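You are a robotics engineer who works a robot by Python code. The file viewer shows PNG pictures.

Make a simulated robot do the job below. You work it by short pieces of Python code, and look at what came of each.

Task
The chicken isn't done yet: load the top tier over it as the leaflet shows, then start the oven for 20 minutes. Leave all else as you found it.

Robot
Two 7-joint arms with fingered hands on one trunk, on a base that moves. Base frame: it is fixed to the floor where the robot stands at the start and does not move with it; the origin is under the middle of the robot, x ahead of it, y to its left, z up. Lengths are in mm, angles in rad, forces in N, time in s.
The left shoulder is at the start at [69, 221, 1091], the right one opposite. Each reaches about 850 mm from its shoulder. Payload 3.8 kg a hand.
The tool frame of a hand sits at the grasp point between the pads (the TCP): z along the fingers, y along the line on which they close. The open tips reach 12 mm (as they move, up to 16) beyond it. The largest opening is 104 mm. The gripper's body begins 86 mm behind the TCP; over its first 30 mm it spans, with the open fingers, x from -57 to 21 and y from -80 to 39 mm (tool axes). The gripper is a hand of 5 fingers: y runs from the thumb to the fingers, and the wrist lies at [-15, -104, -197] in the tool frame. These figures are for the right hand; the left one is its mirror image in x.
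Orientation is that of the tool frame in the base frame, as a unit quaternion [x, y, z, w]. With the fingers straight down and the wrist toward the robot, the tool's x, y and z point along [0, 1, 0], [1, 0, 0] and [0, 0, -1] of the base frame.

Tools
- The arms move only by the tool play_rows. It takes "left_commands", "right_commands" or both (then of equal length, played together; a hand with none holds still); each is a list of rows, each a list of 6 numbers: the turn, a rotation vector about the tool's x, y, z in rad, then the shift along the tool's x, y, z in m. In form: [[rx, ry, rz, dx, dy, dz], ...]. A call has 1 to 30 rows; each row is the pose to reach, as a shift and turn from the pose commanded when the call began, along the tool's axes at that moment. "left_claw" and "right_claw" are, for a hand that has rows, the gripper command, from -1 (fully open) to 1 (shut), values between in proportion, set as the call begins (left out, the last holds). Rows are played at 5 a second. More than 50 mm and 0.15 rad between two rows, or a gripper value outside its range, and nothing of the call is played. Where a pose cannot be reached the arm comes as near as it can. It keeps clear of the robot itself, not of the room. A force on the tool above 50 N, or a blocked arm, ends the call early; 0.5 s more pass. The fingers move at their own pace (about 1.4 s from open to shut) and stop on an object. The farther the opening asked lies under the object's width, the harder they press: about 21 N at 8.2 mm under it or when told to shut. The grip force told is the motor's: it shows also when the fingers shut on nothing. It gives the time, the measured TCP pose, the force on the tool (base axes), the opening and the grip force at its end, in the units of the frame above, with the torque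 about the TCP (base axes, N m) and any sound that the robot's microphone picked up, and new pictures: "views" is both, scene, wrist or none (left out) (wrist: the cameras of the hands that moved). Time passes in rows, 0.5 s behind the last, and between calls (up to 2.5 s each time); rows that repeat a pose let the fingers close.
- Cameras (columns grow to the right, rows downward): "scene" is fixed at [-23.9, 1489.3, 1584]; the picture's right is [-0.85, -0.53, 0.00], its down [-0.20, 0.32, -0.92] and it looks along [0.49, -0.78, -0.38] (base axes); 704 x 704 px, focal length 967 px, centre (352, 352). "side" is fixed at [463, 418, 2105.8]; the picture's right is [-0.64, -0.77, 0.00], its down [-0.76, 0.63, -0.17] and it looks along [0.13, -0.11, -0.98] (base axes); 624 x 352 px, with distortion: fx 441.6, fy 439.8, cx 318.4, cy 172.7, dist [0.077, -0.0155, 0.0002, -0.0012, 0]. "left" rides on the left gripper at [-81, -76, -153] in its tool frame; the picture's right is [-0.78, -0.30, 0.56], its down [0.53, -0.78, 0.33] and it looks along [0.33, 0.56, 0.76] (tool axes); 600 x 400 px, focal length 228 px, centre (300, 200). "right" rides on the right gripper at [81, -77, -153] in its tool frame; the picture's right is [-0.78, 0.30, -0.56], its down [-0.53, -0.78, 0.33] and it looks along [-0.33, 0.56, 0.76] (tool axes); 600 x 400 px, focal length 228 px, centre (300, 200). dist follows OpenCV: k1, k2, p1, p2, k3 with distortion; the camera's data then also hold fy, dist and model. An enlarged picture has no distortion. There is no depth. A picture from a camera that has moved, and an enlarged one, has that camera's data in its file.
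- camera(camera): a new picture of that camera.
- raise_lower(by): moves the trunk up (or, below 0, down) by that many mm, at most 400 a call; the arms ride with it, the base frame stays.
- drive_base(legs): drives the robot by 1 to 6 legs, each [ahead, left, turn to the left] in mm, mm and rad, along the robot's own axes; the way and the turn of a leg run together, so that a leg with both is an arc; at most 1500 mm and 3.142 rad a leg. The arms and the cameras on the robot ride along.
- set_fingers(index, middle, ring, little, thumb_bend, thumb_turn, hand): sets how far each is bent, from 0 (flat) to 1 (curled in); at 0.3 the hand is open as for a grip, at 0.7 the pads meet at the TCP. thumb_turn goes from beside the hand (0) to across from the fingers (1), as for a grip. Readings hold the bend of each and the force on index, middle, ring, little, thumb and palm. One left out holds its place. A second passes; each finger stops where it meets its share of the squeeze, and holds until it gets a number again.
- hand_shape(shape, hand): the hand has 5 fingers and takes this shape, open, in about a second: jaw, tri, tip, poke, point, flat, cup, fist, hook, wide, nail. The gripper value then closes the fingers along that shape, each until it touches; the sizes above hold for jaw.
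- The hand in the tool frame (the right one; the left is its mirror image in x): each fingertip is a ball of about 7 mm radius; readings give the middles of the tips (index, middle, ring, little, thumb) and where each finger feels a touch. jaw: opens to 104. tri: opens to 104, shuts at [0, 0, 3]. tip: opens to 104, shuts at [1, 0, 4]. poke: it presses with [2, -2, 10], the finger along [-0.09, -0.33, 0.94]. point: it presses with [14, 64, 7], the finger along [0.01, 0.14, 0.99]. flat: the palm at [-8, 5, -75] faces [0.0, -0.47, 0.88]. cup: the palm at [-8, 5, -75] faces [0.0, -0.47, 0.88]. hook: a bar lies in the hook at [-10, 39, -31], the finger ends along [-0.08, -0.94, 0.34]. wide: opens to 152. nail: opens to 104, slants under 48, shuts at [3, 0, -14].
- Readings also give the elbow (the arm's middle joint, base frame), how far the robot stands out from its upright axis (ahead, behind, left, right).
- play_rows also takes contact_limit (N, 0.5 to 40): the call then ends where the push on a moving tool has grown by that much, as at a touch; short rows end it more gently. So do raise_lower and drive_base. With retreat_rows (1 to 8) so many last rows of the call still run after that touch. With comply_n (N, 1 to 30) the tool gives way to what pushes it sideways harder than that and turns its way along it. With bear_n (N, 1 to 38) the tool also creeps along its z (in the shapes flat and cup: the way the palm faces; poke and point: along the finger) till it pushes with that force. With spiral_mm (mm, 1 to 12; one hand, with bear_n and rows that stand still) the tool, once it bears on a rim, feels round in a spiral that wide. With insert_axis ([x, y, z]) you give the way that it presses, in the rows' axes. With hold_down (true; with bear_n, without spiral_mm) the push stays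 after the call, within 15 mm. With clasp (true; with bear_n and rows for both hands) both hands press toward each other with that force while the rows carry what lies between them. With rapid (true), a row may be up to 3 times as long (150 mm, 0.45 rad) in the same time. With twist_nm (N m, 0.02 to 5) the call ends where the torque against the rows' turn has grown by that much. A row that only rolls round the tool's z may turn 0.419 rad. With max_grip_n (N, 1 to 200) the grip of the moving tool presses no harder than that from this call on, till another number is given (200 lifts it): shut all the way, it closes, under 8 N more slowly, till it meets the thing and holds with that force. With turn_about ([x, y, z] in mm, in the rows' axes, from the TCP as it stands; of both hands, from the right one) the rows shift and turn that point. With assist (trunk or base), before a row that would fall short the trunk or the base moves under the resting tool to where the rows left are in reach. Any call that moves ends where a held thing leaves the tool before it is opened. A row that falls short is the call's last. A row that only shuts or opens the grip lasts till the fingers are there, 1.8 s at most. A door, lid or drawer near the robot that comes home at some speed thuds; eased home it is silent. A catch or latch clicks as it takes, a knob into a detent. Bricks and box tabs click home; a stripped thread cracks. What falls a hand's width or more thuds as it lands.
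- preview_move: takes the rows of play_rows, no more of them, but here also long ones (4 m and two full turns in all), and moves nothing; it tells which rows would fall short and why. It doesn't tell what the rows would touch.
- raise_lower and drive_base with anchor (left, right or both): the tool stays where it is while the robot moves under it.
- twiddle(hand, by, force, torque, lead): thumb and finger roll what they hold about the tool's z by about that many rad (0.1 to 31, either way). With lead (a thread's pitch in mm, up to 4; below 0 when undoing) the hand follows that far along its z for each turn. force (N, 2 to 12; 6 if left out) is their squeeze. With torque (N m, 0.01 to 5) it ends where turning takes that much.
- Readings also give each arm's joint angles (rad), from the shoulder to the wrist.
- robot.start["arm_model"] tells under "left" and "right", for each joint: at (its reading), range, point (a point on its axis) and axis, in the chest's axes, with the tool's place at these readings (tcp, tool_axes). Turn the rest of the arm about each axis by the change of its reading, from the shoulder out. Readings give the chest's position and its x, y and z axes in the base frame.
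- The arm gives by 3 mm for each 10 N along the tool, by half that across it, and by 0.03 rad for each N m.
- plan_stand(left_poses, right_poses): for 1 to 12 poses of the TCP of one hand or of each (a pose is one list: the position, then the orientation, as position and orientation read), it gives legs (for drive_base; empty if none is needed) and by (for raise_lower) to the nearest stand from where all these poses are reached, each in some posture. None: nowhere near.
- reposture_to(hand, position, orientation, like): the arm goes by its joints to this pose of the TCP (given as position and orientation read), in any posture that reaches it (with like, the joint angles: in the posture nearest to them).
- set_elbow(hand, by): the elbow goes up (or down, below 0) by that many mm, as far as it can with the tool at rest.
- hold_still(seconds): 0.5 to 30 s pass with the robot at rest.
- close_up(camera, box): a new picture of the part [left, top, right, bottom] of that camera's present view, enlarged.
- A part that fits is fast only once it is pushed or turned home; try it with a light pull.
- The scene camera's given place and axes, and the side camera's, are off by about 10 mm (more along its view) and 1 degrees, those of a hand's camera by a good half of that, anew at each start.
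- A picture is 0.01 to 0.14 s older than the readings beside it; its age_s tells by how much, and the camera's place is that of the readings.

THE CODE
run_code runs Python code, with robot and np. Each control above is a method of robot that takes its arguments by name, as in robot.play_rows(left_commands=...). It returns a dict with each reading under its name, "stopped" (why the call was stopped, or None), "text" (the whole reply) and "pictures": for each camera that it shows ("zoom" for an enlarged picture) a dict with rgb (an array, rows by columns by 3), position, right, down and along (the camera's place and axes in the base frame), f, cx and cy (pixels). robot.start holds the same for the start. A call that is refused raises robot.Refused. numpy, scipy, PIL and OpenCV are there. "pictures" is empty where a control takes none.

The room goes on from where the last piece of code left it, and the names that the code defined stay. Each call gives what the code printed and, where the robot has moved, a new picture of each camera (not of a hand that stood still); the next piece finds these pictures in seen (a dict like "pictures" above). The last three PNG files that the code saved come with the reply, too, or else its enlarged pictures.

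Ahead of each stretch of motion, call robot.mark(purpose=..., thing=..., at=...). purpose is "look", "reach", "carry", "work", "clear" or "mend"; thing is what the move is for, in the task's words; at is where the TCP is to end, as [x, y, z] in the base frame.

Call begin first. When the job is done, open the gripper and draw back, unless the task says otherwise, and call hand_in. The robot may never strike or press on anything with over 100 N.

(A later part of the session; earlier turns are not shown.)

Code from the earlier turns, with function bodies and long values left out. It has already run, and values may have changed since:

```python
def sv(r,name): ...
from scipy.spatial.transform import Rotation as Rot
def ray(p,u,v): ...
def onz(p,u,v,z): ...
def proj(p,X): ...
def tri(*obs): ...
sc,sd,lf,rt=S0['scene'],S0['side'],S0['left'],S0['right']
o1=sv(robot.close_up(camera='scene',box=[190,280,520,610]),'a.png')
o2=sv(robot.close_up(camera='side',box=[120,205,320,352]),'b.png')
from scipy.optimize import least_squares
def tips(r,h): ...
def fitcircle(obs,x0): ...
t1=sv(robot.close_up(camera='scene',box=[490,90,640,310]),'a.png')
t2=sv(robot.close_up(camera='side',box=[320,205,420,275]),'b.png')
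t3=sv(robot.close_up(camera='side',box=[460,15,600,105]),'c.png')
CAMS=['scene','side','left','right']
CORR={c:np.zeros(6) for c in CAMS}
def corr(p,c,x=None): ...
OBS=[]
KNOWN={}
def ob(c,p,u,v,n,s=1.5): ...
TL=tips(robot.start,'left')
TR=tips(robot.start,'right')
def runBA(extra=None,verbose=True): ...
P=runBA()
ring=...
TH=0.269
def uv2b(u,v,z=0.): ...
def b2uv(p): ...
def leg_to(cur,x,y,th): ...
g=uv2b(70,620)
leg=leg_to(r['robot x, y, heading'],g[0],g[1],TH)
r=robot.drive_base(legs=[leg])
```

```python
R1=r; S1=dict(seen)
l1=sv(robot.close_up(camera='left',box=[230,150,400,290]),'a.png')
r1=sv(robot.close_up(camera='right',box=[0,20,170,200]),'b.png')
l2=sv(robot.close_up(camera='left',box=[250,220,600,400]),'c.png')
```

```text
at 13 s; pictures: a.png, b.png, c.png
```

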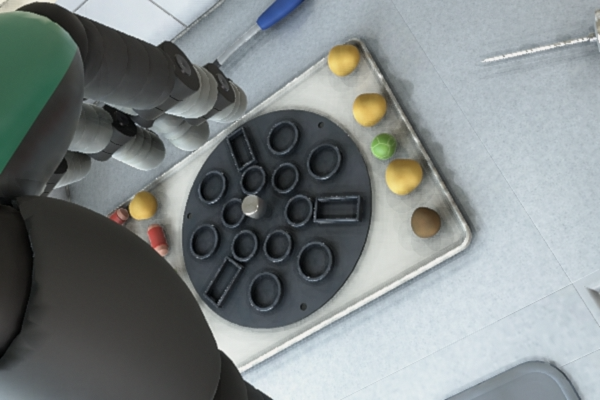

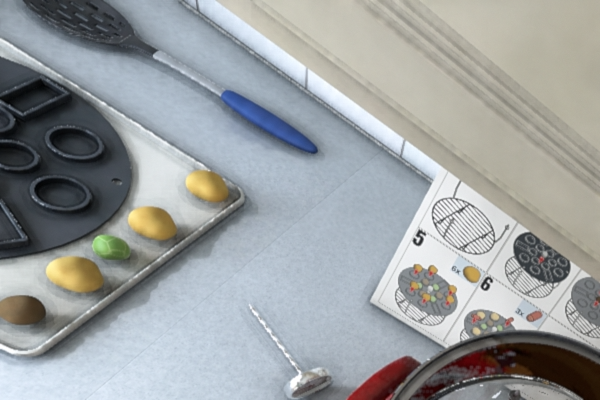

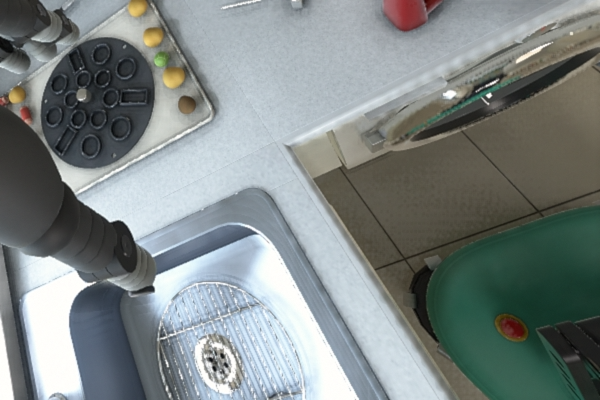

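```python
for n,(a,b) in dict(p1=((343,59),(207,185)),p2=((369,109),(152,222)),s1=((384,146),(111,247)),p3=((404,176),(75,273)),c1=((426,222),(22,310)),hole1=((320,126),(117,182))).items():
    ob('left',l1,*a,n,2);ob('right',r1,*b,n,2)
ob('left',l1,482,61,'thtip',2);ob('right',r1,250,305,'thtip',2)
ob('left',S1['left'],389,135,'leafc',1);ob('right',r1,371,302,'leafc',2);ob('scene',sc,82,671,'leafc',1)
ob('left',S1['left'],264,82,'knob2',1.5);ob('scene',sc,30,307,'knob2',3)
TL=tips(R1,'left');TR=tips(R1,'right')
KNOWN['lth1']=(TL[4],2);ob('scene',S1['scene'],574,322,'lth1',2)
P=runBA()
for n in P: print(n,P[n],b2uv(P[n]))
L=corr(l1,'left')
for n,uv in dict(knob=(251,205),h1=(320,126),h2=(303,306),h3=(188,215),edgeR=(372,200),edgeL=(183,240),edgeT=(290,109),edgeB=(270,328),sheet1=(358,38),sheet2=(472,240),pot=(143,206),pig=(157,240),pig2=(118,216)).items(): print(n,b2uv(onz(L,*uv,925)))
print('corner',b2uv(onz(corr(l2,'left'),287,145,915)),b2uv(onz(corr(l2,'left'),460,398,915)))
print(b2uv(np.array(R1['robot x, y, heading'])))
```

```text
scene [  0.008   0.002  -0.011  -4.618 -10.44    3.591]
side [ -0.001  -0.002  -0.013  13.027   0.02  -14.294]
left [ 0.001 -0.001  0.004 -0.853 -1.058  3.369]
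right [-0.002  0.004 -0.002  2.341  0.098  1.908]
  res side cap [-3.979 -0.703]
burn [755.445 -94.175 932.266] [ 703.248 -291.561  932.266]
c1 [ 372.458 1107.922  920.495] [653.513 969.09  920.495]
cap [ 858.671  491.446 1075.168] [ 958.401  245.566 1075.168]
hobc [589.519 -11.022 920.914] [ 565.389 -167.3    920.914]
hole1 [ 535.164 1217.751  903.906] [ 839.557 1031.728  903.906]
knob [ 659.477  492.798 1373.529] [ 766.73   299.807 1373.529]
knob2 [ 506.248 1072.668 1370.598] [ 773.122  899.548 1370.598]
leafc [650.188 948.045 903.882] [878.765 741.152 903.882]
lli0 [ 454.809  370.44  1230.472] [ 536.904  236.245 1230.472]
lri0 [ 456.535  354.369 1210.093] [ 534.296  220.293 1210.093]
lth0 [ 336.949  326.176 1208.476] [ 411.518  224.896 1208.476]
lth1 [ 149.124  990.867 1407.783] [ 407.102  915.6   1407.783]
p1 [ 597.574 1161.999  930.64 ] [884.905 961.394 930.64 ]
p2 [ 519.775 1142.584  928.406] [804.744 963.354 928.406]
p3 [ 427.16  1119.099  927.298] [709.218 965.328 927.298]
postA [ 552.78   501.077 1079.609] [ 666.07   336.146 1079.609]
rin0 [ 549.044  -75.946 1299.565] [ 509.115 -219.133 1299.565]
rth0 [ 430.461  -82.159 1299.925] [ 393.145 -193.607 1299.925]
s1 [ 471.796 1136.202  921.051] [756.795 969.953 921.051]
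thtip [ 525.166 1008.303  927.714] [774.254 832.47  927.714]
knob [ 788.045 1150.616  925.   ]
h1 [ 826.335 1026.144  925.   ]
h2 [ 641.182 1133.595  925.   ]
h3 [ 830.052 1243.018  925.   ]
edgeR [ 705.815 1009.276  925.   ]
edgeL [ 801.977 1261.481  925.   ]
edgeT [ 874.019 1052.011  925.   ]
edgeB [ 638.567 1181.825  925.   ]
sheet1 [901.661 933.565 925.   ]
sheet2 [611.64  936.792 925.   ]
pot [ 886.682 1310.111  925.   ]
pig [ 825.51  1301.626  925.   ]
pig2 [ 898.737 1357.231  925.   ]
corner [522.93  868.633 915.   ] [225.69  865.311 915.   ]
[ 65.509 590.942   0.263]
at 13 s; pictures: none, as the robot has not moved
```

```python
def Rtool(yaw,pitch=0.,roll=0.):
    # yaw: direction of tool y from the counter's normal (left +); pitch>0: fingers tilt toward tool y ; roll>0: fingers tilt toward tool x
    R0=np.array([[0,1,0],[1,0,0],[0,0,-1.]]).T
    return Rot.from_euler('z',TH+yaw).as_matrix()@R0@Rot.from_euler('x',-pitch).as_matrix()@Rot.from_euler('y',roll).as_matrix()
def pose(p,R): return [float(a) for a in p]+[float(a) for a in Rot.from_matrix(R).as_quat()]
print(Rtool(0,0.3)[:,2],Rtool(0,0,0.3)[:,2])
for nm,ps in dict(tray=[pose(uv2b(775,1145,950),Rtool(0.5))],far=[pose(uv2b(900,1357,920),Rtool(0.7))],fart=[pose(uv2b(900,1357,920),Rtool(0.7,0.4))],far2=[pose(uv2b(700,1357,920),Rtool(0.7))]).items():
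    q=robot.plan_stand(left_poses=ps); print(nm,q['text'])
    q=robot.plan_stand(right_poses=ps); print(nm,'R',q['text'])
SD=corr(sd,'side')
b0=sv(robot.close_up(camera='side',box=[290,270,510,352]),'a.png')
sw=sv(robot.close_up(camera='side',box=[140,0,260,70]),'b.png')
sw2=sv(robot.close_up(camera='scene',box=[150,230,260,340]),'c.png')
print('base outline (start, robot frame)')
for uv in [(465,207),(440,213),(485,210),(500,228),(415,232),(398,262)]:
    print(uv,onz(SD,*uv,150),onz(SD,*uv,250))
SC=corr(sc,'scene')
def onu(p,uu,vv,U):
    o,d=ray(p,uu,vv);o=b2uv(o);d=b2uv(d);return o+d*(U-o[0])/d[0]
print('cab bottom',onu(SC,2,365,795),onu(SC,305,180,795),onu(SC,297,200,810),onu(SC,100,322,810))
```

```text
[ 0.285  0.079 -0.955] [-0.079  0.285 -0.955]
tray legs: [[75.0, -75.0, 0.0], [0.0, 0.0, -0.262]]
by: -200.0
tray R legs: [[75.0, -75.0, 0.0], [0.0, 0.0, 1.571]]
by: -300.0
far legs: None
by: None
far R legs: None
by: None
fart legs: None
by: None
fart R legs: None
by: None
far2 legs: None
by: None
far2 R legs: None
by: None
base outline (start, robot frame)
(465, 207) [ 192.624 -217.814  150.   ] [ 205.829 -185.964  250.   ]
(440, 213) [ 241.433 -114.421  150.   ] [252.16 -87.82 250.  ]
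(485, 210) [ 128.242 -276.732  150.   ] [ 144.715 -241.891  250.   ]
(500, 228) [  29.917 -272.983  150.   ] [  51.382 -238.332  250.   ]
(415, 232) [247.416  26.841 150.   ] [257.839  46.271 250.   ]
(398, 262) [196.282 170.069 150.   ] [209.301 182.228 250.   ]
cab bottom [ 795.     908.534 1327.282] [ 795.     275.335 1332.98 ] [ 810.     264.944 1303.553] [ 810.     755.672 1304.493]
at 13 s; pictures: scene, side, a.png, b.png, c.png
```

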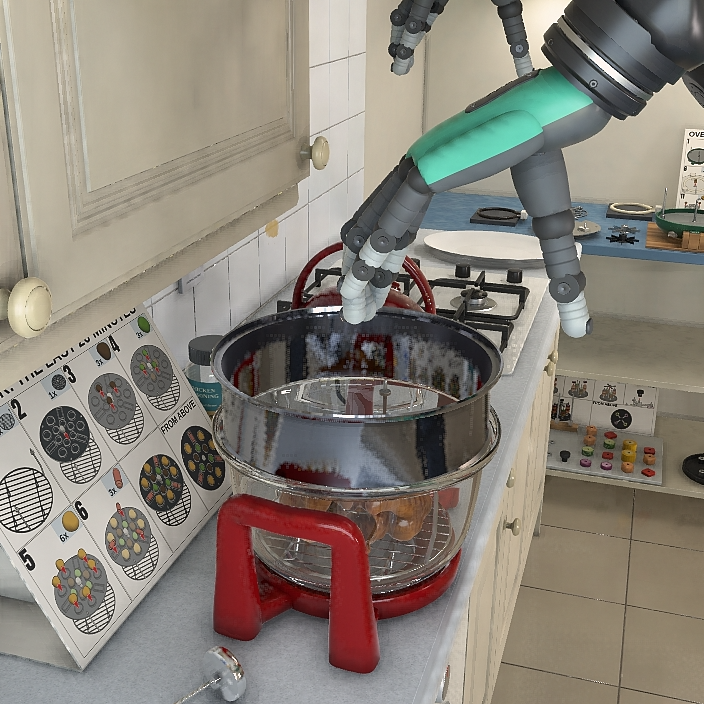

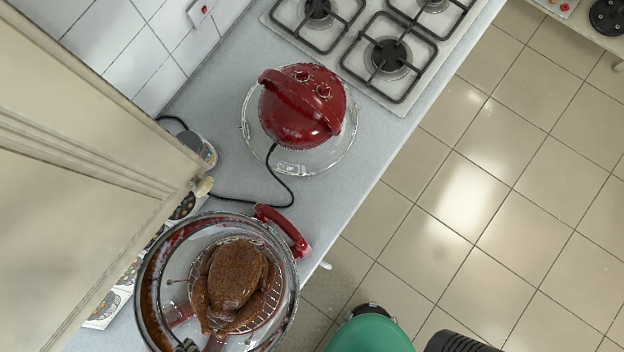

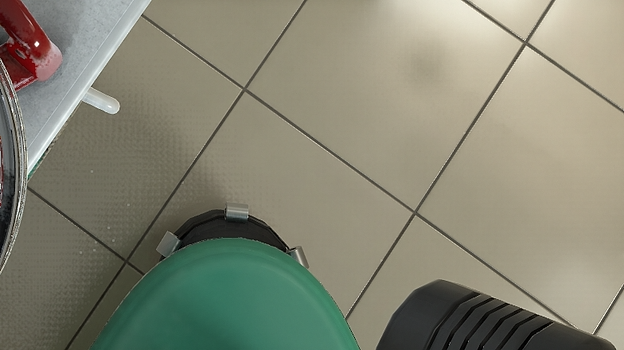

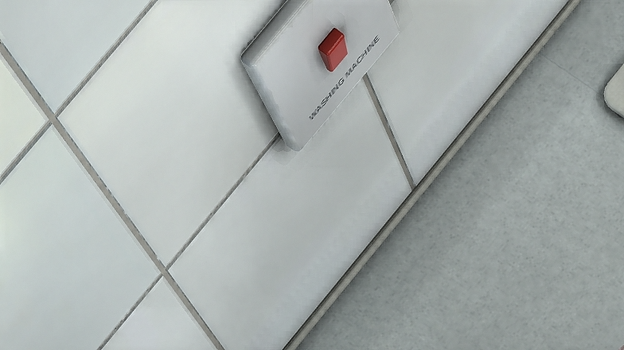

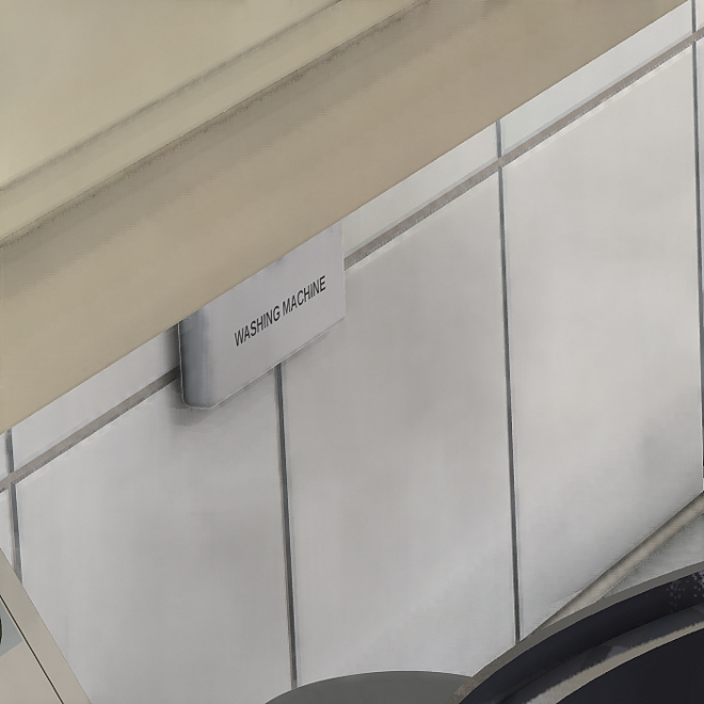

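```python
AM=robot.start['arm_model']
def fk(h,q,allj=False):
    m=AM[h];R=np.eye(3);t=np.zeros(3);pts=[];axs=[]
    for i in range(7):
        p=np.array(m['point'][i]);a=np.array(m['axis'][i]);a=a/np.linalg.norm(a)
        pts.append(R@p+t);axs.append(R@a)
        Ri=Rot.from_rotvec(a*(q[i]-m['at'][i])).as_matrix()
        t=R@(p-Ri@p)+t;R=R@Ri
    T=np.array(m['tool_axes']).T
    if allj: return R@np.array(m['tcp'])+t,R@T,np.array(pts),np.array(axs)
    return R@np.array(m['tcp'])+t,R@T
def chest(r): return np.array(r['chest position']),np.array(r['chest axes']).T
cp,cR=chest(R1)
print(cR)
for h in('left','right'):
    for M in (cR,cR.T):
        p,R=fk(h,R1[h+'_joint angles']);print(h,M@p+cp,R1[h+'_position'])
def cur(r,h): return np.array(r[h+'_position'],float),Rot.from_quat(r[h+'_orientation']).as_matrix()
def row(p0,R0,p,R): return [float(a) for a in Rot.from_matrix(R0.T@R).as_rotvec()]+[float(a) for a in R0.T@(np.array(p)-p0)/1000]
p0,R0=cur(R1,'left')
for U in (700,780,860,940,1020):
    q=robot.preview_move(left_commands=[row(p0,R0,uv2b(U,812,920),Rtool(0))]);print(U,q['text'])
```

```text
[[ 0.967 -0.255  0.018]
 [ 0.255  0.967  0.007]
 [-0.02  -0.002  1.   ]]
left [ 205.554 1006.225 1409.643] [205.7, 1005.9, 1409.5]
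left [ 367.898  792.043 1428.25 ] [205.7, 1005.9, 1409.5]
right [ 400.208  634.523 1501.007] [400.9, 634.7, 1501.9]
right [ 350.286  372.856 1519.748] [400.9, 634.7, 1501.9]
700 left hand would fall short: row 1 (row 1: joint 1, 2 at its end (1 is at the shoulder); short by 69.0 mm and 0.0 rad; another posture of the arm reaches the last pose; with assist the robot looks for a place from which the rows are in reach)
left fingertips at the last pose, as now bent (base frame): [[518.0, 977.0, 919.0], [514.0, 993.0, 918.0], [511.0, 1010.0, 922.0], [504.0, 1024.0, 941.0], [404.0, 952.0, 920.0]]
780 left hand would fall short: row 1 (row 1: joint 1, 2 at its end (1 is at the shoulder); short by 135.0 mm and 0.0 rad; another posture of the arm reaches the last pose; with assist the robot looks for a place from which the rows are in reach)
left fingertips at the last pose, as now bent (base frame): [[595.0, 998.0, 919.0], [592.0, 1015.0, 918.0], [588.0, 1031.0, 922.0], [581.0, 1045.0, 941.0], [481.0, 973.0, 920.0]]
860 left hand would fall short: row 1 (row 1: joint 1, 2 at its end (1 is at the shoulder); short by 208.0 mm and 0.0 rad; the last pose is in reach with the trunk moved by -200.0 mm; with assist the robot looks for a place from which the rows are in reach)
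left fingertips at the last pose, as now bent (base frame): [[672.0, 1019.0, 919.0], [669.0, 1036.0, 918.0], [665.0, 1052.0, 922.0], [658.0, 1066.0, 941.0], [558.0, 994.0, 920.0]]
940 left hand would fall short: row 1 (row 1: joint 1, 2 at its end (1 is at the shoulder); short by 283.0 mm and 0.0 rad; no clear posture reaches the last pose from here; it does with the base 100.0 mm ahead and 0.0 to the left and the trunk moved by -300.0; with assist the robot looks for a place from which the rows are in reach)
left fingertips at the last pose, as now bent (base frame): [[749.0, 1040.0, 919.0], [746.0, 1057.0, 918.0], [742.0, 1074.0, 922.0], [735.0, 1087.0, 941.0], [635.0, 1015.0, 920.0]]
1020 left hand would fall short: row 1 (row 1: joint 1, 2 at its end (1 is at the shoulder); short by 359.0 mm and 0.0 rad; no clear posture reaches the last pose from here; it does with the base 200.0 mm ahead and 0.0 to the left and the trunk moved by -300.0; with assist the robot looks for a place from which the rows are in reach)
left fingertips at the last pose, as now bent (base frame): [[827.0, 1061.0, 919.0], [823.0, 1078.0, 918.0], [819.0, 1095.0, 922.0], [813.0, 1108.0, 941.0], [712.0, 1036.0, 920.0]]
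at 13 s; pictures: scene, side
```

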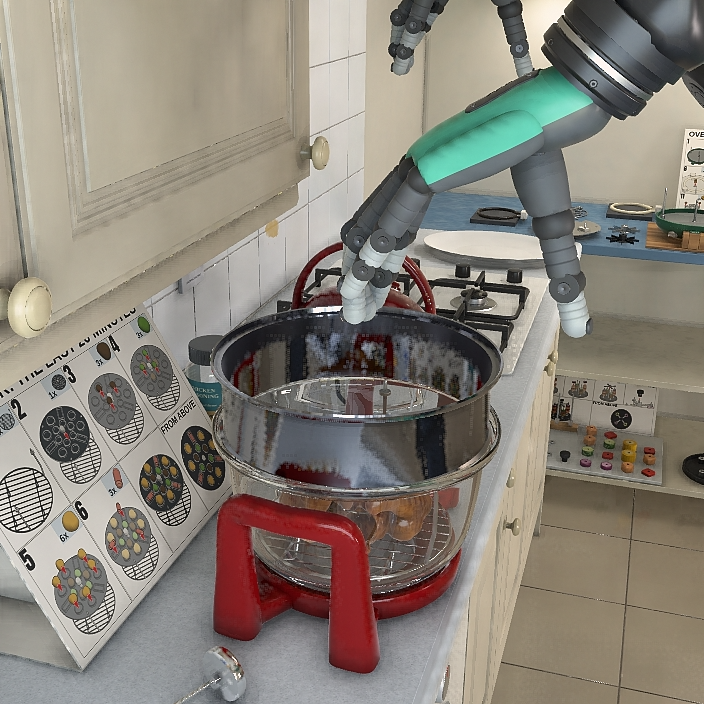

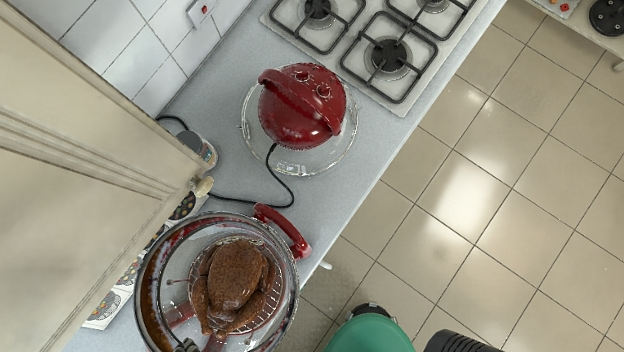

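```python
import re
def short(q): return q['text'].split('\n')[0][-210:]
for z in (920,760,600):
  for U in range(860,960,15):
    q=robot.preview_move(left_commands=[row(p0,R0,uv2b(U,812,z),Rtool(0))]);print(z,U,short(q)[:150])
```

```text
920 860 oint 1, 2 at its end (1 is at the shoulder); short by 208.0 mm and 0.0 rad; the last pose is in reach with the trunk moved by -200.0 mm; with assist t
920 875 oint 1, 2 at its end (1 is at the shoulder); short by 222.0 mm and 0.0 rad; the last pose is in reach with the trunk moved by -250.0 mm; with assist t
920 890 oint 1, 2 at its end (1 is at the shoulder); short by 234.0 mm and 0.0 rad; the last pose is in reach with the trunk moved by -300.0 mm; with assist t
920 905 o clear posture reaches the last pose from here; it does with the base 100.0 mm ahead and 0.0 to the left and the trunk moved by -300.0; with assist t
920 920 o clear posture reaches the last pose from here; it does with the base 100.0 mm ahead and 0.0 to the left and the trunk moved by -300.0; with assist t
920 935 o clear posture reaches the last pose from here; it does with the base 100.0 mm ahead and 0.0 to the left and the trunk moved by -300.0; with assist t
920 950 o clear posture reaches the last pose from here; it does with the base 200.0 mm ahead and 0.0 to the left and the trunk moved by -150.0; with assist t
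760 860 oint 1, 2 at its end (1 is at the shoulder); short by 301.0 mm and 0.0 rad; the last pose is in reach with the trunk moved by -300.0 mm; with assist t
760 875 oint 1, 2 at its end (1 is at the shoulder); short by 313.0 mm and 0.0 rad; the last pose is in reach with the trunk moved by -350.0 mm; with assist t
760 890 oint 1, 2 at its end (1 is at the shoulder); short by 325.0 mm and 0.0 rad; the last pose is in reach with the trunk moved by -300.0 mm; with assist t
760 905 oint 1, 2 at its end (1 is at the shoulder); short by 337.0 mm and 0.0 rad; the last pose is in reach with the trunk moved by -300.0 mm; with assist t
760 920 oint 1, 2 at its end (1 is at the shoulder); short by 349.0 mm and 0.0 rad; the last pose is in reach with the trunk moved by -350.0 mm; with assist t
760 935 oint 1, 2 at its end (1 is at the shoulder); short by 361.0 mm and 0.0 rad; the last pose is in reach with the trunk moved by -350.0 mm; with assist t
760 950 o clear posture reaches the last pose from here; it does with the base 100.0 mm ahead and 0.0 to the left and the trunk moved by -300.0; with assist t
600 860 oint 1, 2 at its end (1 is at the shoulder); short by 418.0 mm and 0.0 rad; the last pose is in reach with the trunk moved by -350.0 mm; with assist t
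600 875 oint 1, 2 at its end (1 is at the shoulder); short by 428.0 mm and 0.0 rad; the last pose is in reach with the trunk moved by -350.0 mm; with assist t
600 890 oint 1, 2 at its end (1 is at the shoulder); short by 437.0 mm and 0.0 rad; the last pose is in reach with the trunk moved by -350.0 mm; with assist t
600 905 oint 1, 2 at its end (1 is at the shoulder); short by 448.0 mm and 0.0 rad; the last pose is in reach with the trunk moved by -350.0 mm; with assist t
600 920 oint 1, 2 at its end (1 is at the shoulder); short by 459.0 mm and 0.0 rad; the last pose is in reach with the trunk moved by -350.0 mm; with assist t
600 935 o clear posture reaches the last pose from here; it does with the base 100.0 mm ahead and 0.0 to the left and the trunk moved by -300.0; with assist t
600 950 o clear posture reaches the last pose from here; it does with the base 200.0 mm ahead and 0.0 to the left and the trunk moved by -300.0; with assist t
at 13 s; pictures: scene, side
```

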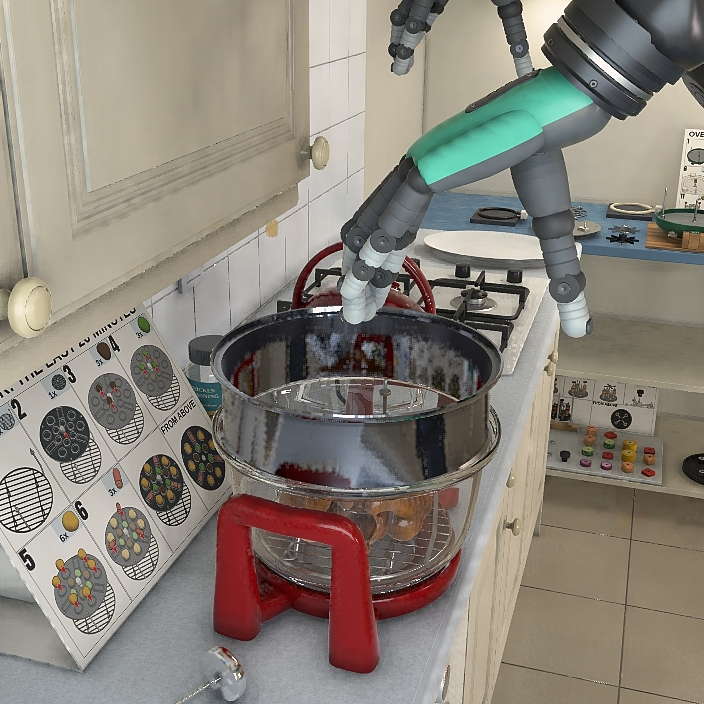

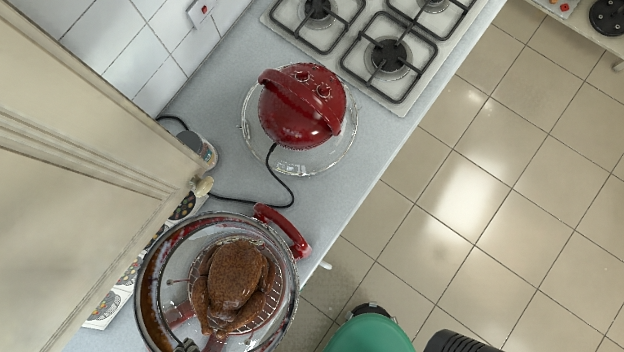

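```python
w1=sv(robot.close_up(camera='right',box=[0,220,260,400]),'a.png')
w2=sv(robot.close_up(camera='left',box=[400,160,600,400]),'b.png')
LF=corr(lf,'left');L1=corr(S1['left'],'left');RT1=corr(S1['right'],'right')
X,e=tri((SD,330,267),(LF,409,300),(RT1,200,327));print('handle',b2uv(X),e)
X,e=tri((L1,547,357),(RT1,29,381));print('estop',b2uv(X),e)
for z in (100,200,250):
  print(z,[b2uv(onz(L1,*uv,z))[:2] for uv in [(497,327),(491,345),(497,365),(500,340),(520,312),(560,296),(595,290),(510,375)]])
print([b2uv(onz(L1,*uv,0))[:2] for uv in [(433,272),(450,265)]])
```

```text
handle [474.799 290.726 457.949] [7.017 4.564 3.405]
estop [128.824 726.598 180.915] [0.417 0.417]
100 [array([253.492, 805.246]), array([201.187, 870.049]), array([132.298, 896.555]), array([207.823, 827.085]), array([276.177, 692.368]), array([281.573, 534.531]), array([262.223, 429.043]), array([ 91.092, 875.814])]
200 [array([262.933, 807.396]), array([214.207, 867.766]), array([150.031, 892.458]), array([220.389, 827.741]), array([284.066, 702.241]), array([289.093, 555.204]), array([271.066, 456.933]), array([111.645, 873.137])]
250 [array([267.654, 808.472]), array([220.717, 866.624]), array([158.897, 890.41 ]), array([226.672, 828.07 ]), array([288.01 , 707.178]), array([292.853, 565.54 ]), array([275.488, 470.879]), array([121.921, 871.798])]
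[array([571.597, 906.007]), array([567.664, 809.441])]
at 13 s; pictures: a.png, b.png
```

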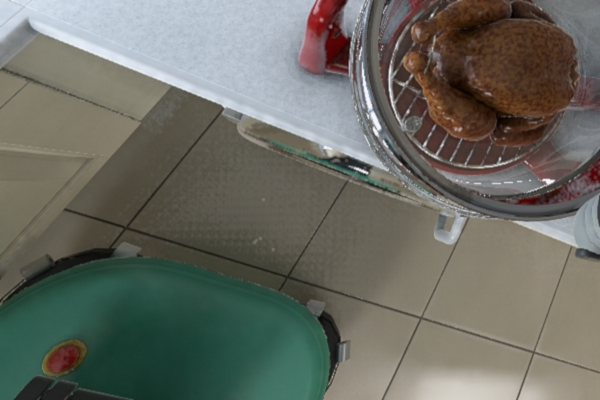

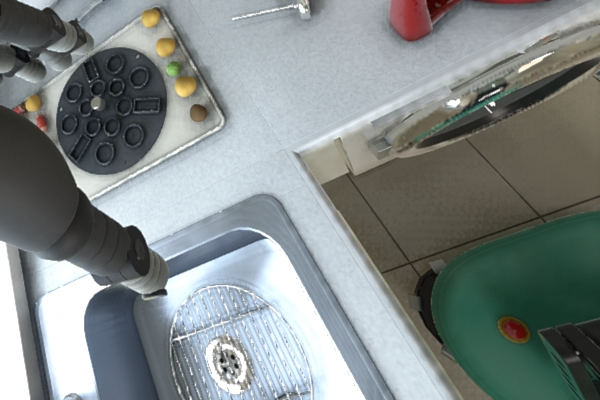

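```python
CH={1303.9:(-26.9,0.02),1098.6:(26.8,0.2076),1000:(78,0.40),925:(130,0.6),1385:(-35,0.0)}
def chest_model(bu,bv,hd,z):
    zs=sorted(CH);x=np.interp(z,zs,[CH[k][0] for k in zs]);t=np.interp(z,zs,[CH[k][1] for k in zs])
    Rz=Rot.from_euler('z',TH+hd).as_matrix()
    return uv2b(bu,bv,0)+Rz@np.array([x,0,z]),Rz@Rot.from_euler('y',t).as_matrix()
def ik(h,ch,p,R,q0,elbow_up=0.,it=120,qref=None):
    cp,cR=ch;pt=cR.T@(np.array(p)-cp);Rt=cR.T@R
    lo,hi=np.array(AM[h]['range']).T;q=np.clip(np.array(q0,float),lo+.03,hi-.03)
    for k in range(it):
        pp,RR,pts,axs=fk(h,q,True)
        e=np.concatenate([(pt-pp)/300,Rot.from_matrix(Rt@RR.T).as_rotvec()])
        J=np.concatenate([np.cross(axs,pp-pts).T/300,axs.T])
        Ji=J.T@np.linalg.inv(J@J.T+1e-3*np.eye(6))
        dq=Ji@e
        if qref is not None and k<it-15: dq+=(np.eye(7)-np.linalg.pinv(J)@J)@(np.array(qref)-q)*.2
        elif np.linalg.norm(e)<1e-4: break
        n=np.abs(dq).max()
        if n>.3: dq*=.3/n
        q=np.clip(q+dq,lo+.02,hi-.02)
    pp,RR=fk(h,q)
    return q,np.linalg.norm(pt-pp),np.linalg.norm(Rot.from_matrix(Rt@RR.T).as_rotvec())
OV=np.array([667.,460.]);RINGZ=1178;CZ=905
def boxd(p,lo,hi):
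    d=np.maximum(np.maximum(np.array(lo)-p,p-np.array(hi)),0);return np.linalg.norm(d,axis=-1)
def roomd(Pb):
    p=b2uv(Pb);d={}
    d['counter']=np.minimum(boxd(p,[520,-2000,0],[1200,1500,CZ]),boxd(p,[-2000,866,0],[1200,1500,CZ]))
    d['cab']=boxd(p,[790,265,1303],[1200,1500,2200])
    d['knobs']=np.minimum(np.linalg.norm(p-[770,300,1373],axis=-1),np.linalg.norm(p-[773,900,1371],axis=-1))-20
    rr=np.hypot(p[...,0]-OV[0],p[...,1]-OV[1])
    d['ring']=np.hypot(np.maximum(np.abs(rr-159)-9,0),np.maximum(p[...,2]-RINGZ,0))
    return d
def armpts(h,ch,q):
    cp,cR=ch;pp,RR,pts,axs=fk(h,q,True);pts=pts@cR.T+cp;pp=cR@pp+cp;RR=cR@RR
    s=1 if h=='right' else -1
    out=[];rad=[]
    for a,b,r_ in ((pts[1],pts[3],55),(pts[3],pts[5],47),(pts[5],pts[6],42)):
        for t in np.linspace(0,1,7): out.append(a+(b-a)*t);rad.append(r_)
    for t,r_ in (([-15,-45,-118],40),([-17,0,-85],35),([-17,50,-30],25),([0,-45,-50],18),([0,-50,0],10),([-10,50,0],10),([81,-77,-153],30)):
        out.append(pp+RR@(np.array(t)*[s,1,1]));rad.append(r_)
    return np.array(out),np.array(rad),pts
def clear(h,ch,q):
    Pp,rad,pts=armpts(h,ch,q);d=roomd(Pp)
    return {k:int((v-rad).min()) for k,v in d.items()},b2uv(pts[3]).round()
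def sols(h,ch,p,R,n=40,seed=0):
    rng=np.random.default_rng(seed);lo,hi=np.array(AM[h]['range']).T;S=[]
    for i in range(n):
        q,e,a=ik(h,ch,p,R,lo+(hi-lo)*rng.uniform(.1,.9,7),it=60)
        if e<1 and a<.01: S.append(q)
    return S
ch=chest_model(250,580,0,1150)
for q in sorted(sols('left',ch,uv2b(720,1120,1120),Rtool(.7)),key=lambda q:q[0]): print(q,clear('left',ch,q))
p0r,R0r=cur(R1,'right')
print(robot.preview_move(right_commands=[row(p0r,R0r,uv2b(65+330,590-400,1440),Rtool(-.1))])['text'])
print(ik('right',chest(R1),uv2b(65+330,590-400,1440),Rtool(-.1),R1['right_joint angles']))
```

```text
[-1.054  1.616  1.705  1.699  1.167 -1.609  0.764] ({'counter': 187, 'cab': 52, 'knobs': 107, 'ring': 276}, array([ 341., 1091., 1162.]))
[-0.539  1.619  1.172  1.699  1.189 -1.589  0.772] ({'counter': 188, 'cab': 52, 'knobs': 107, 'ring': 276}, array([ 338., 1091., 1168.]))
[ 0.202  2.546 -0.366  1.698  2.142 -0.752  0.688] ({'counter': 192, 'cab': 52, 'knobs': 108, 'ring': 276}, array([ 320.,  974., 1381.]))
[ 0.203  2.546 -0.366  1.699 -1.     0.752 -2.453] ({'counter': 192, 'cab': 52, 'knobs': 107, 'ring': 276}, array([ 320.,  974., 1381.]))
[ 0.252  1.702  0.303  1.699  1.28  -1.501  0.803] ({'counter': 192, 'cab': 52, 'knobs': 107, 'ring': 276}, array([ 326., 1089., 1193.]))
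[ 0.291  2.333 -0.248  1.699  1.866 -0.935  0.801] ({'counter': 192, 'cab': 52, 'knobs': 107, 'ring': 276}, array([ 305., 1017., 1342.]))
[ 0.363  1.792  0.121  1.699 -1.781  1.421 -2.319] ({'counter': 192, 'cab': 52, 'knobs': 107, 'ring': 276}, array([ 318., 1085., 1216.]))
[ 0.384  1.991 -0.054  1.699  1.533 -1.244  0.846] ({'counter': 192, 'cab': 52, 'knobs': 107, 'ring': 276}, array([ 305., 1068., 1265.]))
[ 0.905  1.255 -0.023  1.699  0.874 -1.841  0.62 ] ({'counter': 136, 'cab': 52, 'knobs': 107, 'ring': 276}, array([ 386., 1078., 1097.]))
[ 0.938  1.012  0.138  1.699  0.597 -1.987  0.448] ({'counter': 96, 'cab': 52, 'knobs': 107, 'ring': 276}, array([ 430., 1051., 1057.]))
[ 0.939  1.01   0.139  1.699  0.594 -1.987  0.446] ({'counter': 96, 'cab': 52, 'knobs': 107, 'ring': 276}, array([ 430., 1050., 1056.]))
[ 1.318  1.497 -0.627  1.699 -2.022  1.652 -2.398] ({'counter': 185, 'cab': 52, 'knobs': 107, 'ring': 276}, array([ 348., 1091., 1150.]))
[ 1.321  0.202  0.631  1.699 -0.593 -1.987 -0.4  ] ({'counter': 93, 'cab': 52, 'knobs': 107, 'ring': 204}, array([ 571.,  877., 1053.]))
[ 1.445  0.055  0.765  1.698 -0.815 -1.878 -0.541] ({'counter': 122, 'cab': 52, 'knobs': 107, 'ring': 162}, array([ 587.,  837., 1082.]))
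[ 1.467  1.508 -0.788  1.699  1.134 -1.639  0.75 ] ({'counter': 186, 'cab': 52, 'knobs': 107, 'ring': 276}, array([ 346., 1091., 1154.]))
[ 1.647 -0.116  0.978  1.699  2.06   1.684  2.459] ({'counter': 175, 'cab': 52, 'knobs': 107, 'ring': 116}, array([ 596.,  792., 1136.]))
[ 1.714 -0.158  1.049  1.699  1.987  1.621  2.428] ({'counter': 191, 'cab': 52, 'knobs': 107, 'ring': 105}, array([ 595.,  780., 1154.]))
[ 1.964 -0.259  1.309  1.699 -1.388 -1.393 -0.783] ({'counter': 192, 'cab': 52, 'knobs': 107, 'ring': 88}, array([ 583.,  754., 1218.]))
[ 1.999 -0.268  1.345  1.699  1.724  1.362  2.352] ({'counter': 192, 'cab': 52, 'knobs': 107, 'ring': 89}, array([ 580.,  752., 1227.]))
[ 2.335 -0.284  1.692  1.698 -1.708 -1.071 -0.791] ({'counter': 192, 'cab': 52, 'knobs': 107, 'ring': 137}, array([ 542.,  747., 1305.]))
[ 2.436  1.525 -1.797  1.698  1.182 -1.596  0.769] ({'counter': 188, 'cab': 52, 'knobs': 107, 'ring': 276}, array([ 339., 1091., 1166.]))
[ 2.947  1.509 -2.331  1.698  1.209 -1.57   0.779] ({'counter': 189, 'cab': 52, 'knobs': 107, 'ring': 276}, array([ 335., 1091., 1174.]))
every row is in reach
right fingertips at the last pose, as now bent (base frame): [[387.0, 301.0, 1437.0], [391.0, 284.0, 1435.0], [393.0, 268.0, 1439.0], [394.0, 253.0, 1458.0], [272.0, 276.0, 1437.0]]
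(array([ 2.241,  1.376, -1.176,  1.782, -1.533,  1.984, -2.667]), np.float64(0.0004318542587395266), np.float64(7.252746002089566e-07))
at 13 s; pictures: scene, side
```

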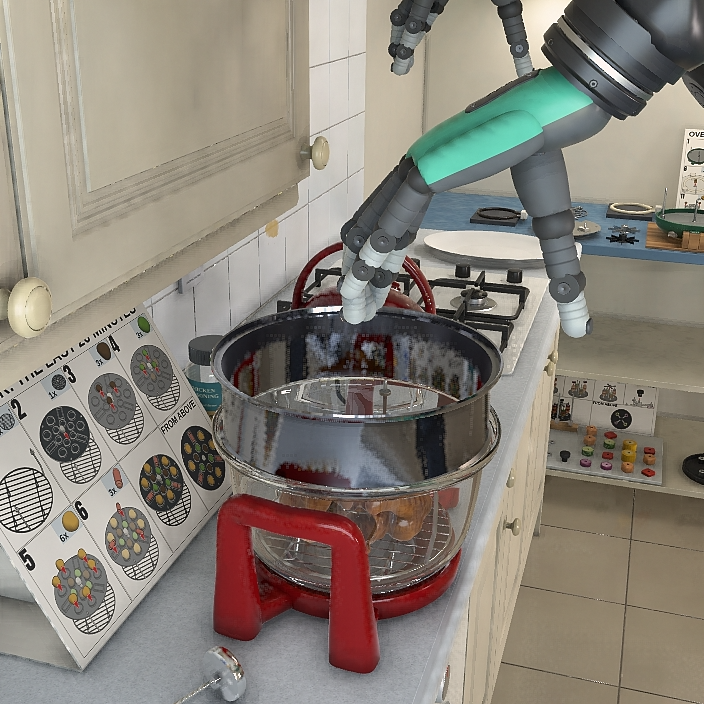

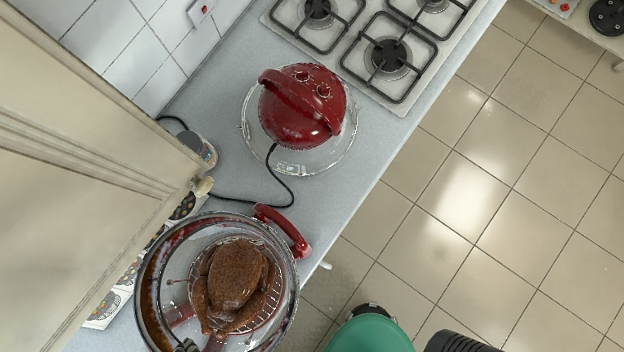

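```python
def sim(h,ch,wps,q0,qref=None,n=4,pr=True):
    q=np.array(q0);out=[]
    for i,(p,R) in enumerate(wps):
        if i:
            pa,Ra=wps[i-1];rv=Rot.from_matrix(Ra.T@R).as_rotvec()
            for t in np.linspace(0,1,n+1)[1:-1]: q,e,a=ik(h,ch,pa+(p-pa)*t,Ra@Rot.from_rotvec(rv*t).as_matrix(),q,it=30,qref=qref)
        q,e,a=ik(h,ch,p,R,q,it=50,qref=qref);out.append(q)
        if pr: print(b2uv(p).round(),q.round(2),round(e,1),round(a,3),clear(h,ch,q))
    return out
QREF=[1.6,0.8,-0.9,1.3,1.3,-1.3,0.7]
for bu in (200,250):
 for z in (1120,1200):
    print(bu,z)
    sim('left',chest_model(bu,580,0,z),[(uv2b(745,1125,1090),Rtool(.35)),(uv2b(766,1134,950),Rtool(.35)),(uv2b(700,1000,1150),Rtool(.2)),(uv2b(660,780,1250),Rtool(0)),(uv2b(667,460,1250),Rtool(-.17)),(uv2b(667,460,1130),Rtool(-.17))],QREF,QREF)
```

```text
200 1120
[ 745. 1125. 1090.] [ 1.64  1.31 -0.89  1.38  1.2  -1.51  0.31] 0.0 0.0 ({'counter': 154, 'cab': 77, 'knobs': 141, 'ring': 307}, array([ 359., 1077., 1120.]))
[ 766. 1134.  950.] [ 1.38  1.39 -1.03  1.42  1.24 -1.12  0.39] 0.0 0.0 ({'counter': 34, 'cab': 154, 'knobs': 252, 'ring': 307}, array([ 338., 1084., 1098.]))
[ 700. 1000. 1150.] [ 1.73  1.29 -0.82  1.71  1.3  -1.73  0.49] 0.0 0.0 ({'counter': 156, 'cab': 80, 'knobs': 98, 'ring': 274}, array([ 361., 1076., 1130.]))
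[ 660.  780. 1250.] [ 2.14  0.82 -0.97  1.74  1.45 -1.99  0.84] 0.8 0.004 ({'counter': 162, 'cab': 57, 'knobs': 102, 'ring': 162}, array([ 455.,  998., 1208.]))
[ 667.  460. 1250.] [ 2.25 -0.05 -1.09  1.18  1.27 -1.86  1.01] 0.0 0.0 ({'counter': 162, 'cab': 49, 'knobs': 151, 'ring': 112}, array([ 509.,  759., 1263.]))
[ 667.  460. 1130.] [ 2.    0.06 -1.18  1.55  1.17 -1.79  1.21] 0.0 0.0 ({'counter': 162, 'cab': 113, 'knobs': 182, 'ring': 47}, array([ 542.,  793., 1194.]))
200 1200
[ 745. 1125. 1090.] [ 1.44  1.35 -1.    1.41  1.23 -1.28  0.37] 0.0 0.0 ({'counter': 174, 'cab': 77, 'knobs': 141, 'ring': 324}, array([ 328., 1081., 1190.]))
[ 766. 1134.  950.] [ 1.22  1.31 -1.12  1.31  1.21 -0.93  0.42] 0.0 0.0 ({'counter': 34, 'cab': 154, 'knobs': 252, 'ring': 324}, array([ 336., 1076., 1162.]))
[ 700. 1000. 1150.] [ 1.52  1.4  -0.94  1.81  1.3  -1.48  0.55] 0.0 0.0 ({'counter': 234, 'cab': 80, 'knobs': 98, 'ring': 274}, array([ 314., 1085., 1201.]))
[ 660.  780. 1250.] [ 1.82  0.92 -0.94  1.93  1.35 -1.87  0.88] 0.0 0.0 ({'counter': 242, 'cab': 58, 'knobs': 102, 'ring': 162}, array([ 432., 1019., 1240.]))
[ 667.  460. 1250.] [ 2.01  0.03 -1.17  1.39  1.21 -1.78  1.11] 0.0 0.0 ({'counter': 242, 'cab': 49, 'knobs': 151, 'ring': 112}, array([ 514.,  782., 1300.]))
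[ 667.  460. 1130.] [ 1.77  0.11 -1.28  1.63  1.04 -1.7   1.24] 0.0 0.0 ({'counter': 214, 'cab': 113, 'knobs': 182, 'ring': 66}, array([ 531.,  805., 1229.]))
250 1120
[ 745. 1125. 1090.] [ 1.6   1.5  -0.89  1.57  1.31 -1.49  0.35] 0.0 0.0 ({'counter': 155, 'cab': 77, 'knobs': 141, 'ring': 270}, array([ 356., 1091., 1124.]))
[ 766. 1134.  950.] [ 1.4   1.59 -1.12  1.62  1.32 -1.07  0.44] 0.0 0.0 ({'counter': 34, 'cab': 154, 'knobs': 252, 'ring': 270}, array([ 335., 1093., 1117.]))
[ 700. 1000. 1150.] [ 1.71  1.46 -0.78  1.87  1.42 -1.73  0.53] 0.0 0.0 ({'counter': 156, 'cab': 80, 'knobs': 98, 'ring': 270}, array([ 365., 1089., 1131.]))
[ 660.  780. 1250.] [ 2.24  0.92 -1.03  1.88  1.6  -1.99  0.94] 2.0 0.009 ({'counter': 162, 'cab': 57, 'knobs': 102, 'ring': 161}, array([ 478., 1018., 1218.]))
[ 667.  460. 1250.] [ 2.27 -0.02 -1.07  1.35  1.35 -1.93  1.15] 0.0 0.0 ({'counter': 162, 'cab': 49, 'knobs': 151, 'ring': 112}, array([ 557.,  769., 1269.]))
[ 667.  460. 1130.] [ 2.02  0.07 -1.17  1.7   1.23 -1.86  1.34] 0.0 0.0 ({'counter': 162, 'cab': 113, 'knobs': 182, 'ring': 46}, array([ 590.,  796., 1201.]))
250 1200
[ 745. 1125. 1090.] [ 1.43  1.55 -1.06  1.61  1.32 -1.24  0.42] 0.0 0.0 ({'counter': 174, 'cab': 77, 'knobs': 141, 'ring': 285}, array([ 324., 1092., 1202.]))
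[ 766. 1134.  950.] [ 1.23  1.51 -1.22  1.53  1.25 -0.87  0.5 ] 0.0 0.0 ({'counter': 34, 'cab': 154, 'knobs': 252, 'ring': 285}, array([ 336., 1091., 1184.]))
[ 700. 1000. 1150.] [ 1.54  1.58 -0.97  1.98  1.4  -1.45  0.58] 0.0 0.0 ({'counter': 234, 'cab': 80, 'knobs': 98, 'ring': 274}, array([ 313., 1093., 1209.]))
[ 660.  780. 1250.] [ 1.83  1.   -0.88  2.08  1.46 -1.92  0.97] 0.0 0.0 ({'counter': 242, 'cab': 58, 'knobs': 102, 'ring': 162}, array([ 463., 1034., 1240.]))
[ 667.  460. 1250.] [ 2.03  0.05 -1.16  1.55  1.27 -1.84  1.24] 0.0 0.0 ({'counter': 242, 'cab': 49, 'knobs': 151, 'ring': 112}, array([ 561.,  790., 1306.]))
[ 667.  460. 1130.] [ 1.78  0.12 -1.27  1.79  1.08 -1.77  1.38] 0.0 0.0 ({'counter': 214, 'cab': 113, 'knobs': 179, 'ring': 63}, array([ 581.,  808., 1233.]))
at 13 s; pictures: none, as the robot has not moved
```

```python
from scipy.spatial.transform import Slerp
ST={'r':R1};CMD={}
def sync(r,hands=('left','right')):
    ST['r']=r
    for h in hands: CMD[h]=cur(r,h)
sync(R1)
def dense(start,wps,blend=60):
    Ps=[np.array(start[0],float)]+[np.array(w[0],float) for w in wps];Rs=[start[1]]+[w[1] for w in wps]
    n=len(Ps);sl=Slerp(np.arange(n),Rot.from_matrix(np.array(Rs)))
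    Ls=[max(np.linalg.norm(Ps[i+1]-Ps[i]),300*np.linalg.norm(Rot.from_matrix(Rs[i].T@Rs[i+1]).as_rotvec()),1e-3) for i in range(n-1)]
    at=lambda s:(np.array([np.interp(s,np.arange(n),np.array(Ps)[:,k]) for k in range(3)]),sl(np.clip(s,0,n-1)))
    out=[];s=0.
    for i in range(1,n):
        if i<n-1:
            b=wps[i-1][2] if len(wps[i-1])>2 else blend
            sa=i-min(b/Ls[i-1],.5);sb=i+min(b/Ls[i],.5)
        else: sa=sb=i
        for t in np.linspace(s,sa,20): out.append(at(t))
        if sb>sa:
            (pa,Ra),(pm,Rm),(pb,Rb)=at(sa),at(i),at(sb);va=(Rm.inv()*Ra).as_rotvec();vb=(Rm.inv()*Rb).as_rotvec()
            for t in np.linspace(0,1,20): out.append(((1-t)**2*pa+2*t*(1-t)*pm+t*t*pb,Rm*Rot.from_rotvec((1-t)**2*va+t*t*vb)))
        s=sb
    return np.array([o[0] for o in out]),Rot.concatenate([o[1] for o in out])
def path(start,wps,step=44,blend=60,acc=12,endstep=None,n=None):
    Pp,Rr=dense(start,wps,blend)
    ds=np.maximum(np.linalg.norm(np.diff(Pp,axis=0),axis=1),(Rr[:-1].inv()*Rr[1:]).magnitude()*345)+1e-7
    S=np.concatenate([[0],np.cumsum(ds)]);Lt=S[-1]
    ss=np.linspace(0,Lt,400);v=np.minimum(step,np.minimum(np.sqrt(2*acc*ss+16),np.sqrt(2*(endstep or acc*.7)*(Lt-ss)+6)))
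    T=np.concatenate([[0],np.cumsum(np.diff(ss)/((v[1:]+v[:-1])/2))])
    n=n or max(1,int(np.ceil(T[-1])))
    si=np.interp(np.linspace(0,T[-1],n+1)[1:],T,ss);sl=Slerp(S,Rr)
    return [(np.array([np.interp(s,S,Pp[:,k]) for k in range(3)]),sl(min(s,Lt)).as_matrix()) for s in si]
def brief(r,h):
    p,R=cur(r,h);print(h,'t',r['time_s'],'uvz',b2uv(p).round(1),'F',r[h+'_ft_force'],'T',r[h+'_wrist_torque'],'w',r[h+'_grip_width'],'g',r[h+'_gripper_force'],'ff',r[h+'_finger forces'],'\n   q',r[h+'_joint angles'],'elbow',b2uv(r[h+'_elbow']).round(),'chest',b2uv(r['chest position']).round(),'stopped',r['stopped'])
    for l in r['text'].split('\n'):
        k=l.split(':')[0]
        if not(k.startswith('left_') or k.startswith('right_') or k in('time_s','trunk travel left (down, up)','robot x, y, heading','stands out','chest position','chest axes')): print('   >',l)
def play(h,poses,claw=None,**kw):
    for i in range(0,len(poses),30):
        p0,R0=CMD[h];a={h+'_commands':[row(p0,R0,p,R) for p,R in poses[i:i+30]]}
        if claw is not None and i==0: a[h+'_claw']=claw
        r=robot.play_rows(**a,**kw);ST['r']=r
        if r['stopped'] or any(k in kw for k in('comply_n','bear_n')): CMD[h]=cur(r,h);break
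        CMD[h]=poses[i:i+30][-1]
    brief(r,h);return r
def go(h,wps,claw=None,step=44,blend=60,acc=12,endstep=None,**kw):
    return play(h,path(CMD[h],wps,step,blend,acc,endstep),claw,**kw)
def prev(h,wps,**kw):
    ps=path(CMD[h],wps,**kw);p0,R0=CMD[h];idx=np.unique(np.linspace(0,len(ps)-1,min(30,len(ps))).round().astype(int))
    print(len(ps),'rows:',robot.preview_move(**{h+'_commands':[row(p0,R0,*ps[i]) for i in idx]})['text'].split('\n')[0])
def mark(purpose,thing,p): robot.mark(purpose=purpose,thing=thing,at=[round(float(a),1) for a in p])
W=[(uv2b(385,175,1360),Rtool(0.))]
prev('right',W)
mark('clear','right hand out of the way of the oven',W[0][0])
r=go('right',W)
mark('reach','top tier tray',uv2b(600,905,1290))
r=robot.raise_lower(by=-120);sync(r);brief(r,'left')
g=uv2b(200,578)
r=robot.drive_base(legs=[leg_to(r['robot x, y, heading'],g[0],g[1],TH)]);sync(r);brief(r,'left');brief(r,'right');print(b2uv(r['robot x, y, heading']),r['chest axes'],r['stands out'])
```

```text
13 rows: every row is in reach
right t 16.6 uvz [ 383.2  173.  1358.4] F [0.1, 0.0, -0.4] T [0.01, 0.01, -0.02] w 103.8 g 0.1 ff [0.0, 0.1, 0.1, 0.0, 0.0, 0.0] 
   q [2.03, 1.667, -1.136, 2.007, -1.447, 1.765, -2.791] elbow [  67.   81. 1315.] chest [  42.  589. 1303.] stopped None
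   > right joints allow a turn about the tool's z of: [0.524, -0.175]
   > stops so far: 1
left t 18.6 uvz [ 465.2  914.  1294. ] F [-0.8, 0.6, -0.3] T [-0.01, 0.03, 0.0] w 103.6 g 0.1 ff [0.0, 0.1, 0.1, 0.1, 0.0, 0.0] 
   q [0.304, 2.039, 0.52, 1.871, 1.976, -1.468, 0.499] elbow [ 110. 1065. 1327.] chest [  67.  590. 1183.] stopped None
   > stops so far: 1
left t 20.4 uvz [ 595.   901.1 1292.6] F [-0.3, 0.8, 0.3] T [0.04, -0.03, -0.02] w 103.6 g 0.2 ff [0.1, 0.0, 0.1, 0.0, 0.0, 0.0] 
   q [0.3, 2.039, 0.518, 1.873, 1.976, -1.466, 0.501] elbow [ 238. 1052. 1326.] chest [ 198.  576. 1183.] stopped None
   > stops so far: 1
right t 20.4 uvz [ 516.4  160.1 1240.2] F [0.1, -0.2, -0.3] T [0.01, -0.04, 0.03] w 103.8 g 0.1 ff [0.0, 0.0, 0.1, 0.0, 0.0, 0.1] 
   q [1.466, 1.838, -0.531, 2.039, -1.293, 1.653, -2.826] elbow [ 179.   70. 1216.] chest [ 198.  576. 1183.] stopped None
   > stops so far: 1
[195.81  576.7     0.268] [[0.9602, 0.2587, -0.1054], [-0.2601, 0.9656, 0.0], [0.1017, 0.0274, 0.9944]] [470.0, 375.0, 552.0, 575.0]
at 20 s; pictures: scene, right, left, side
```

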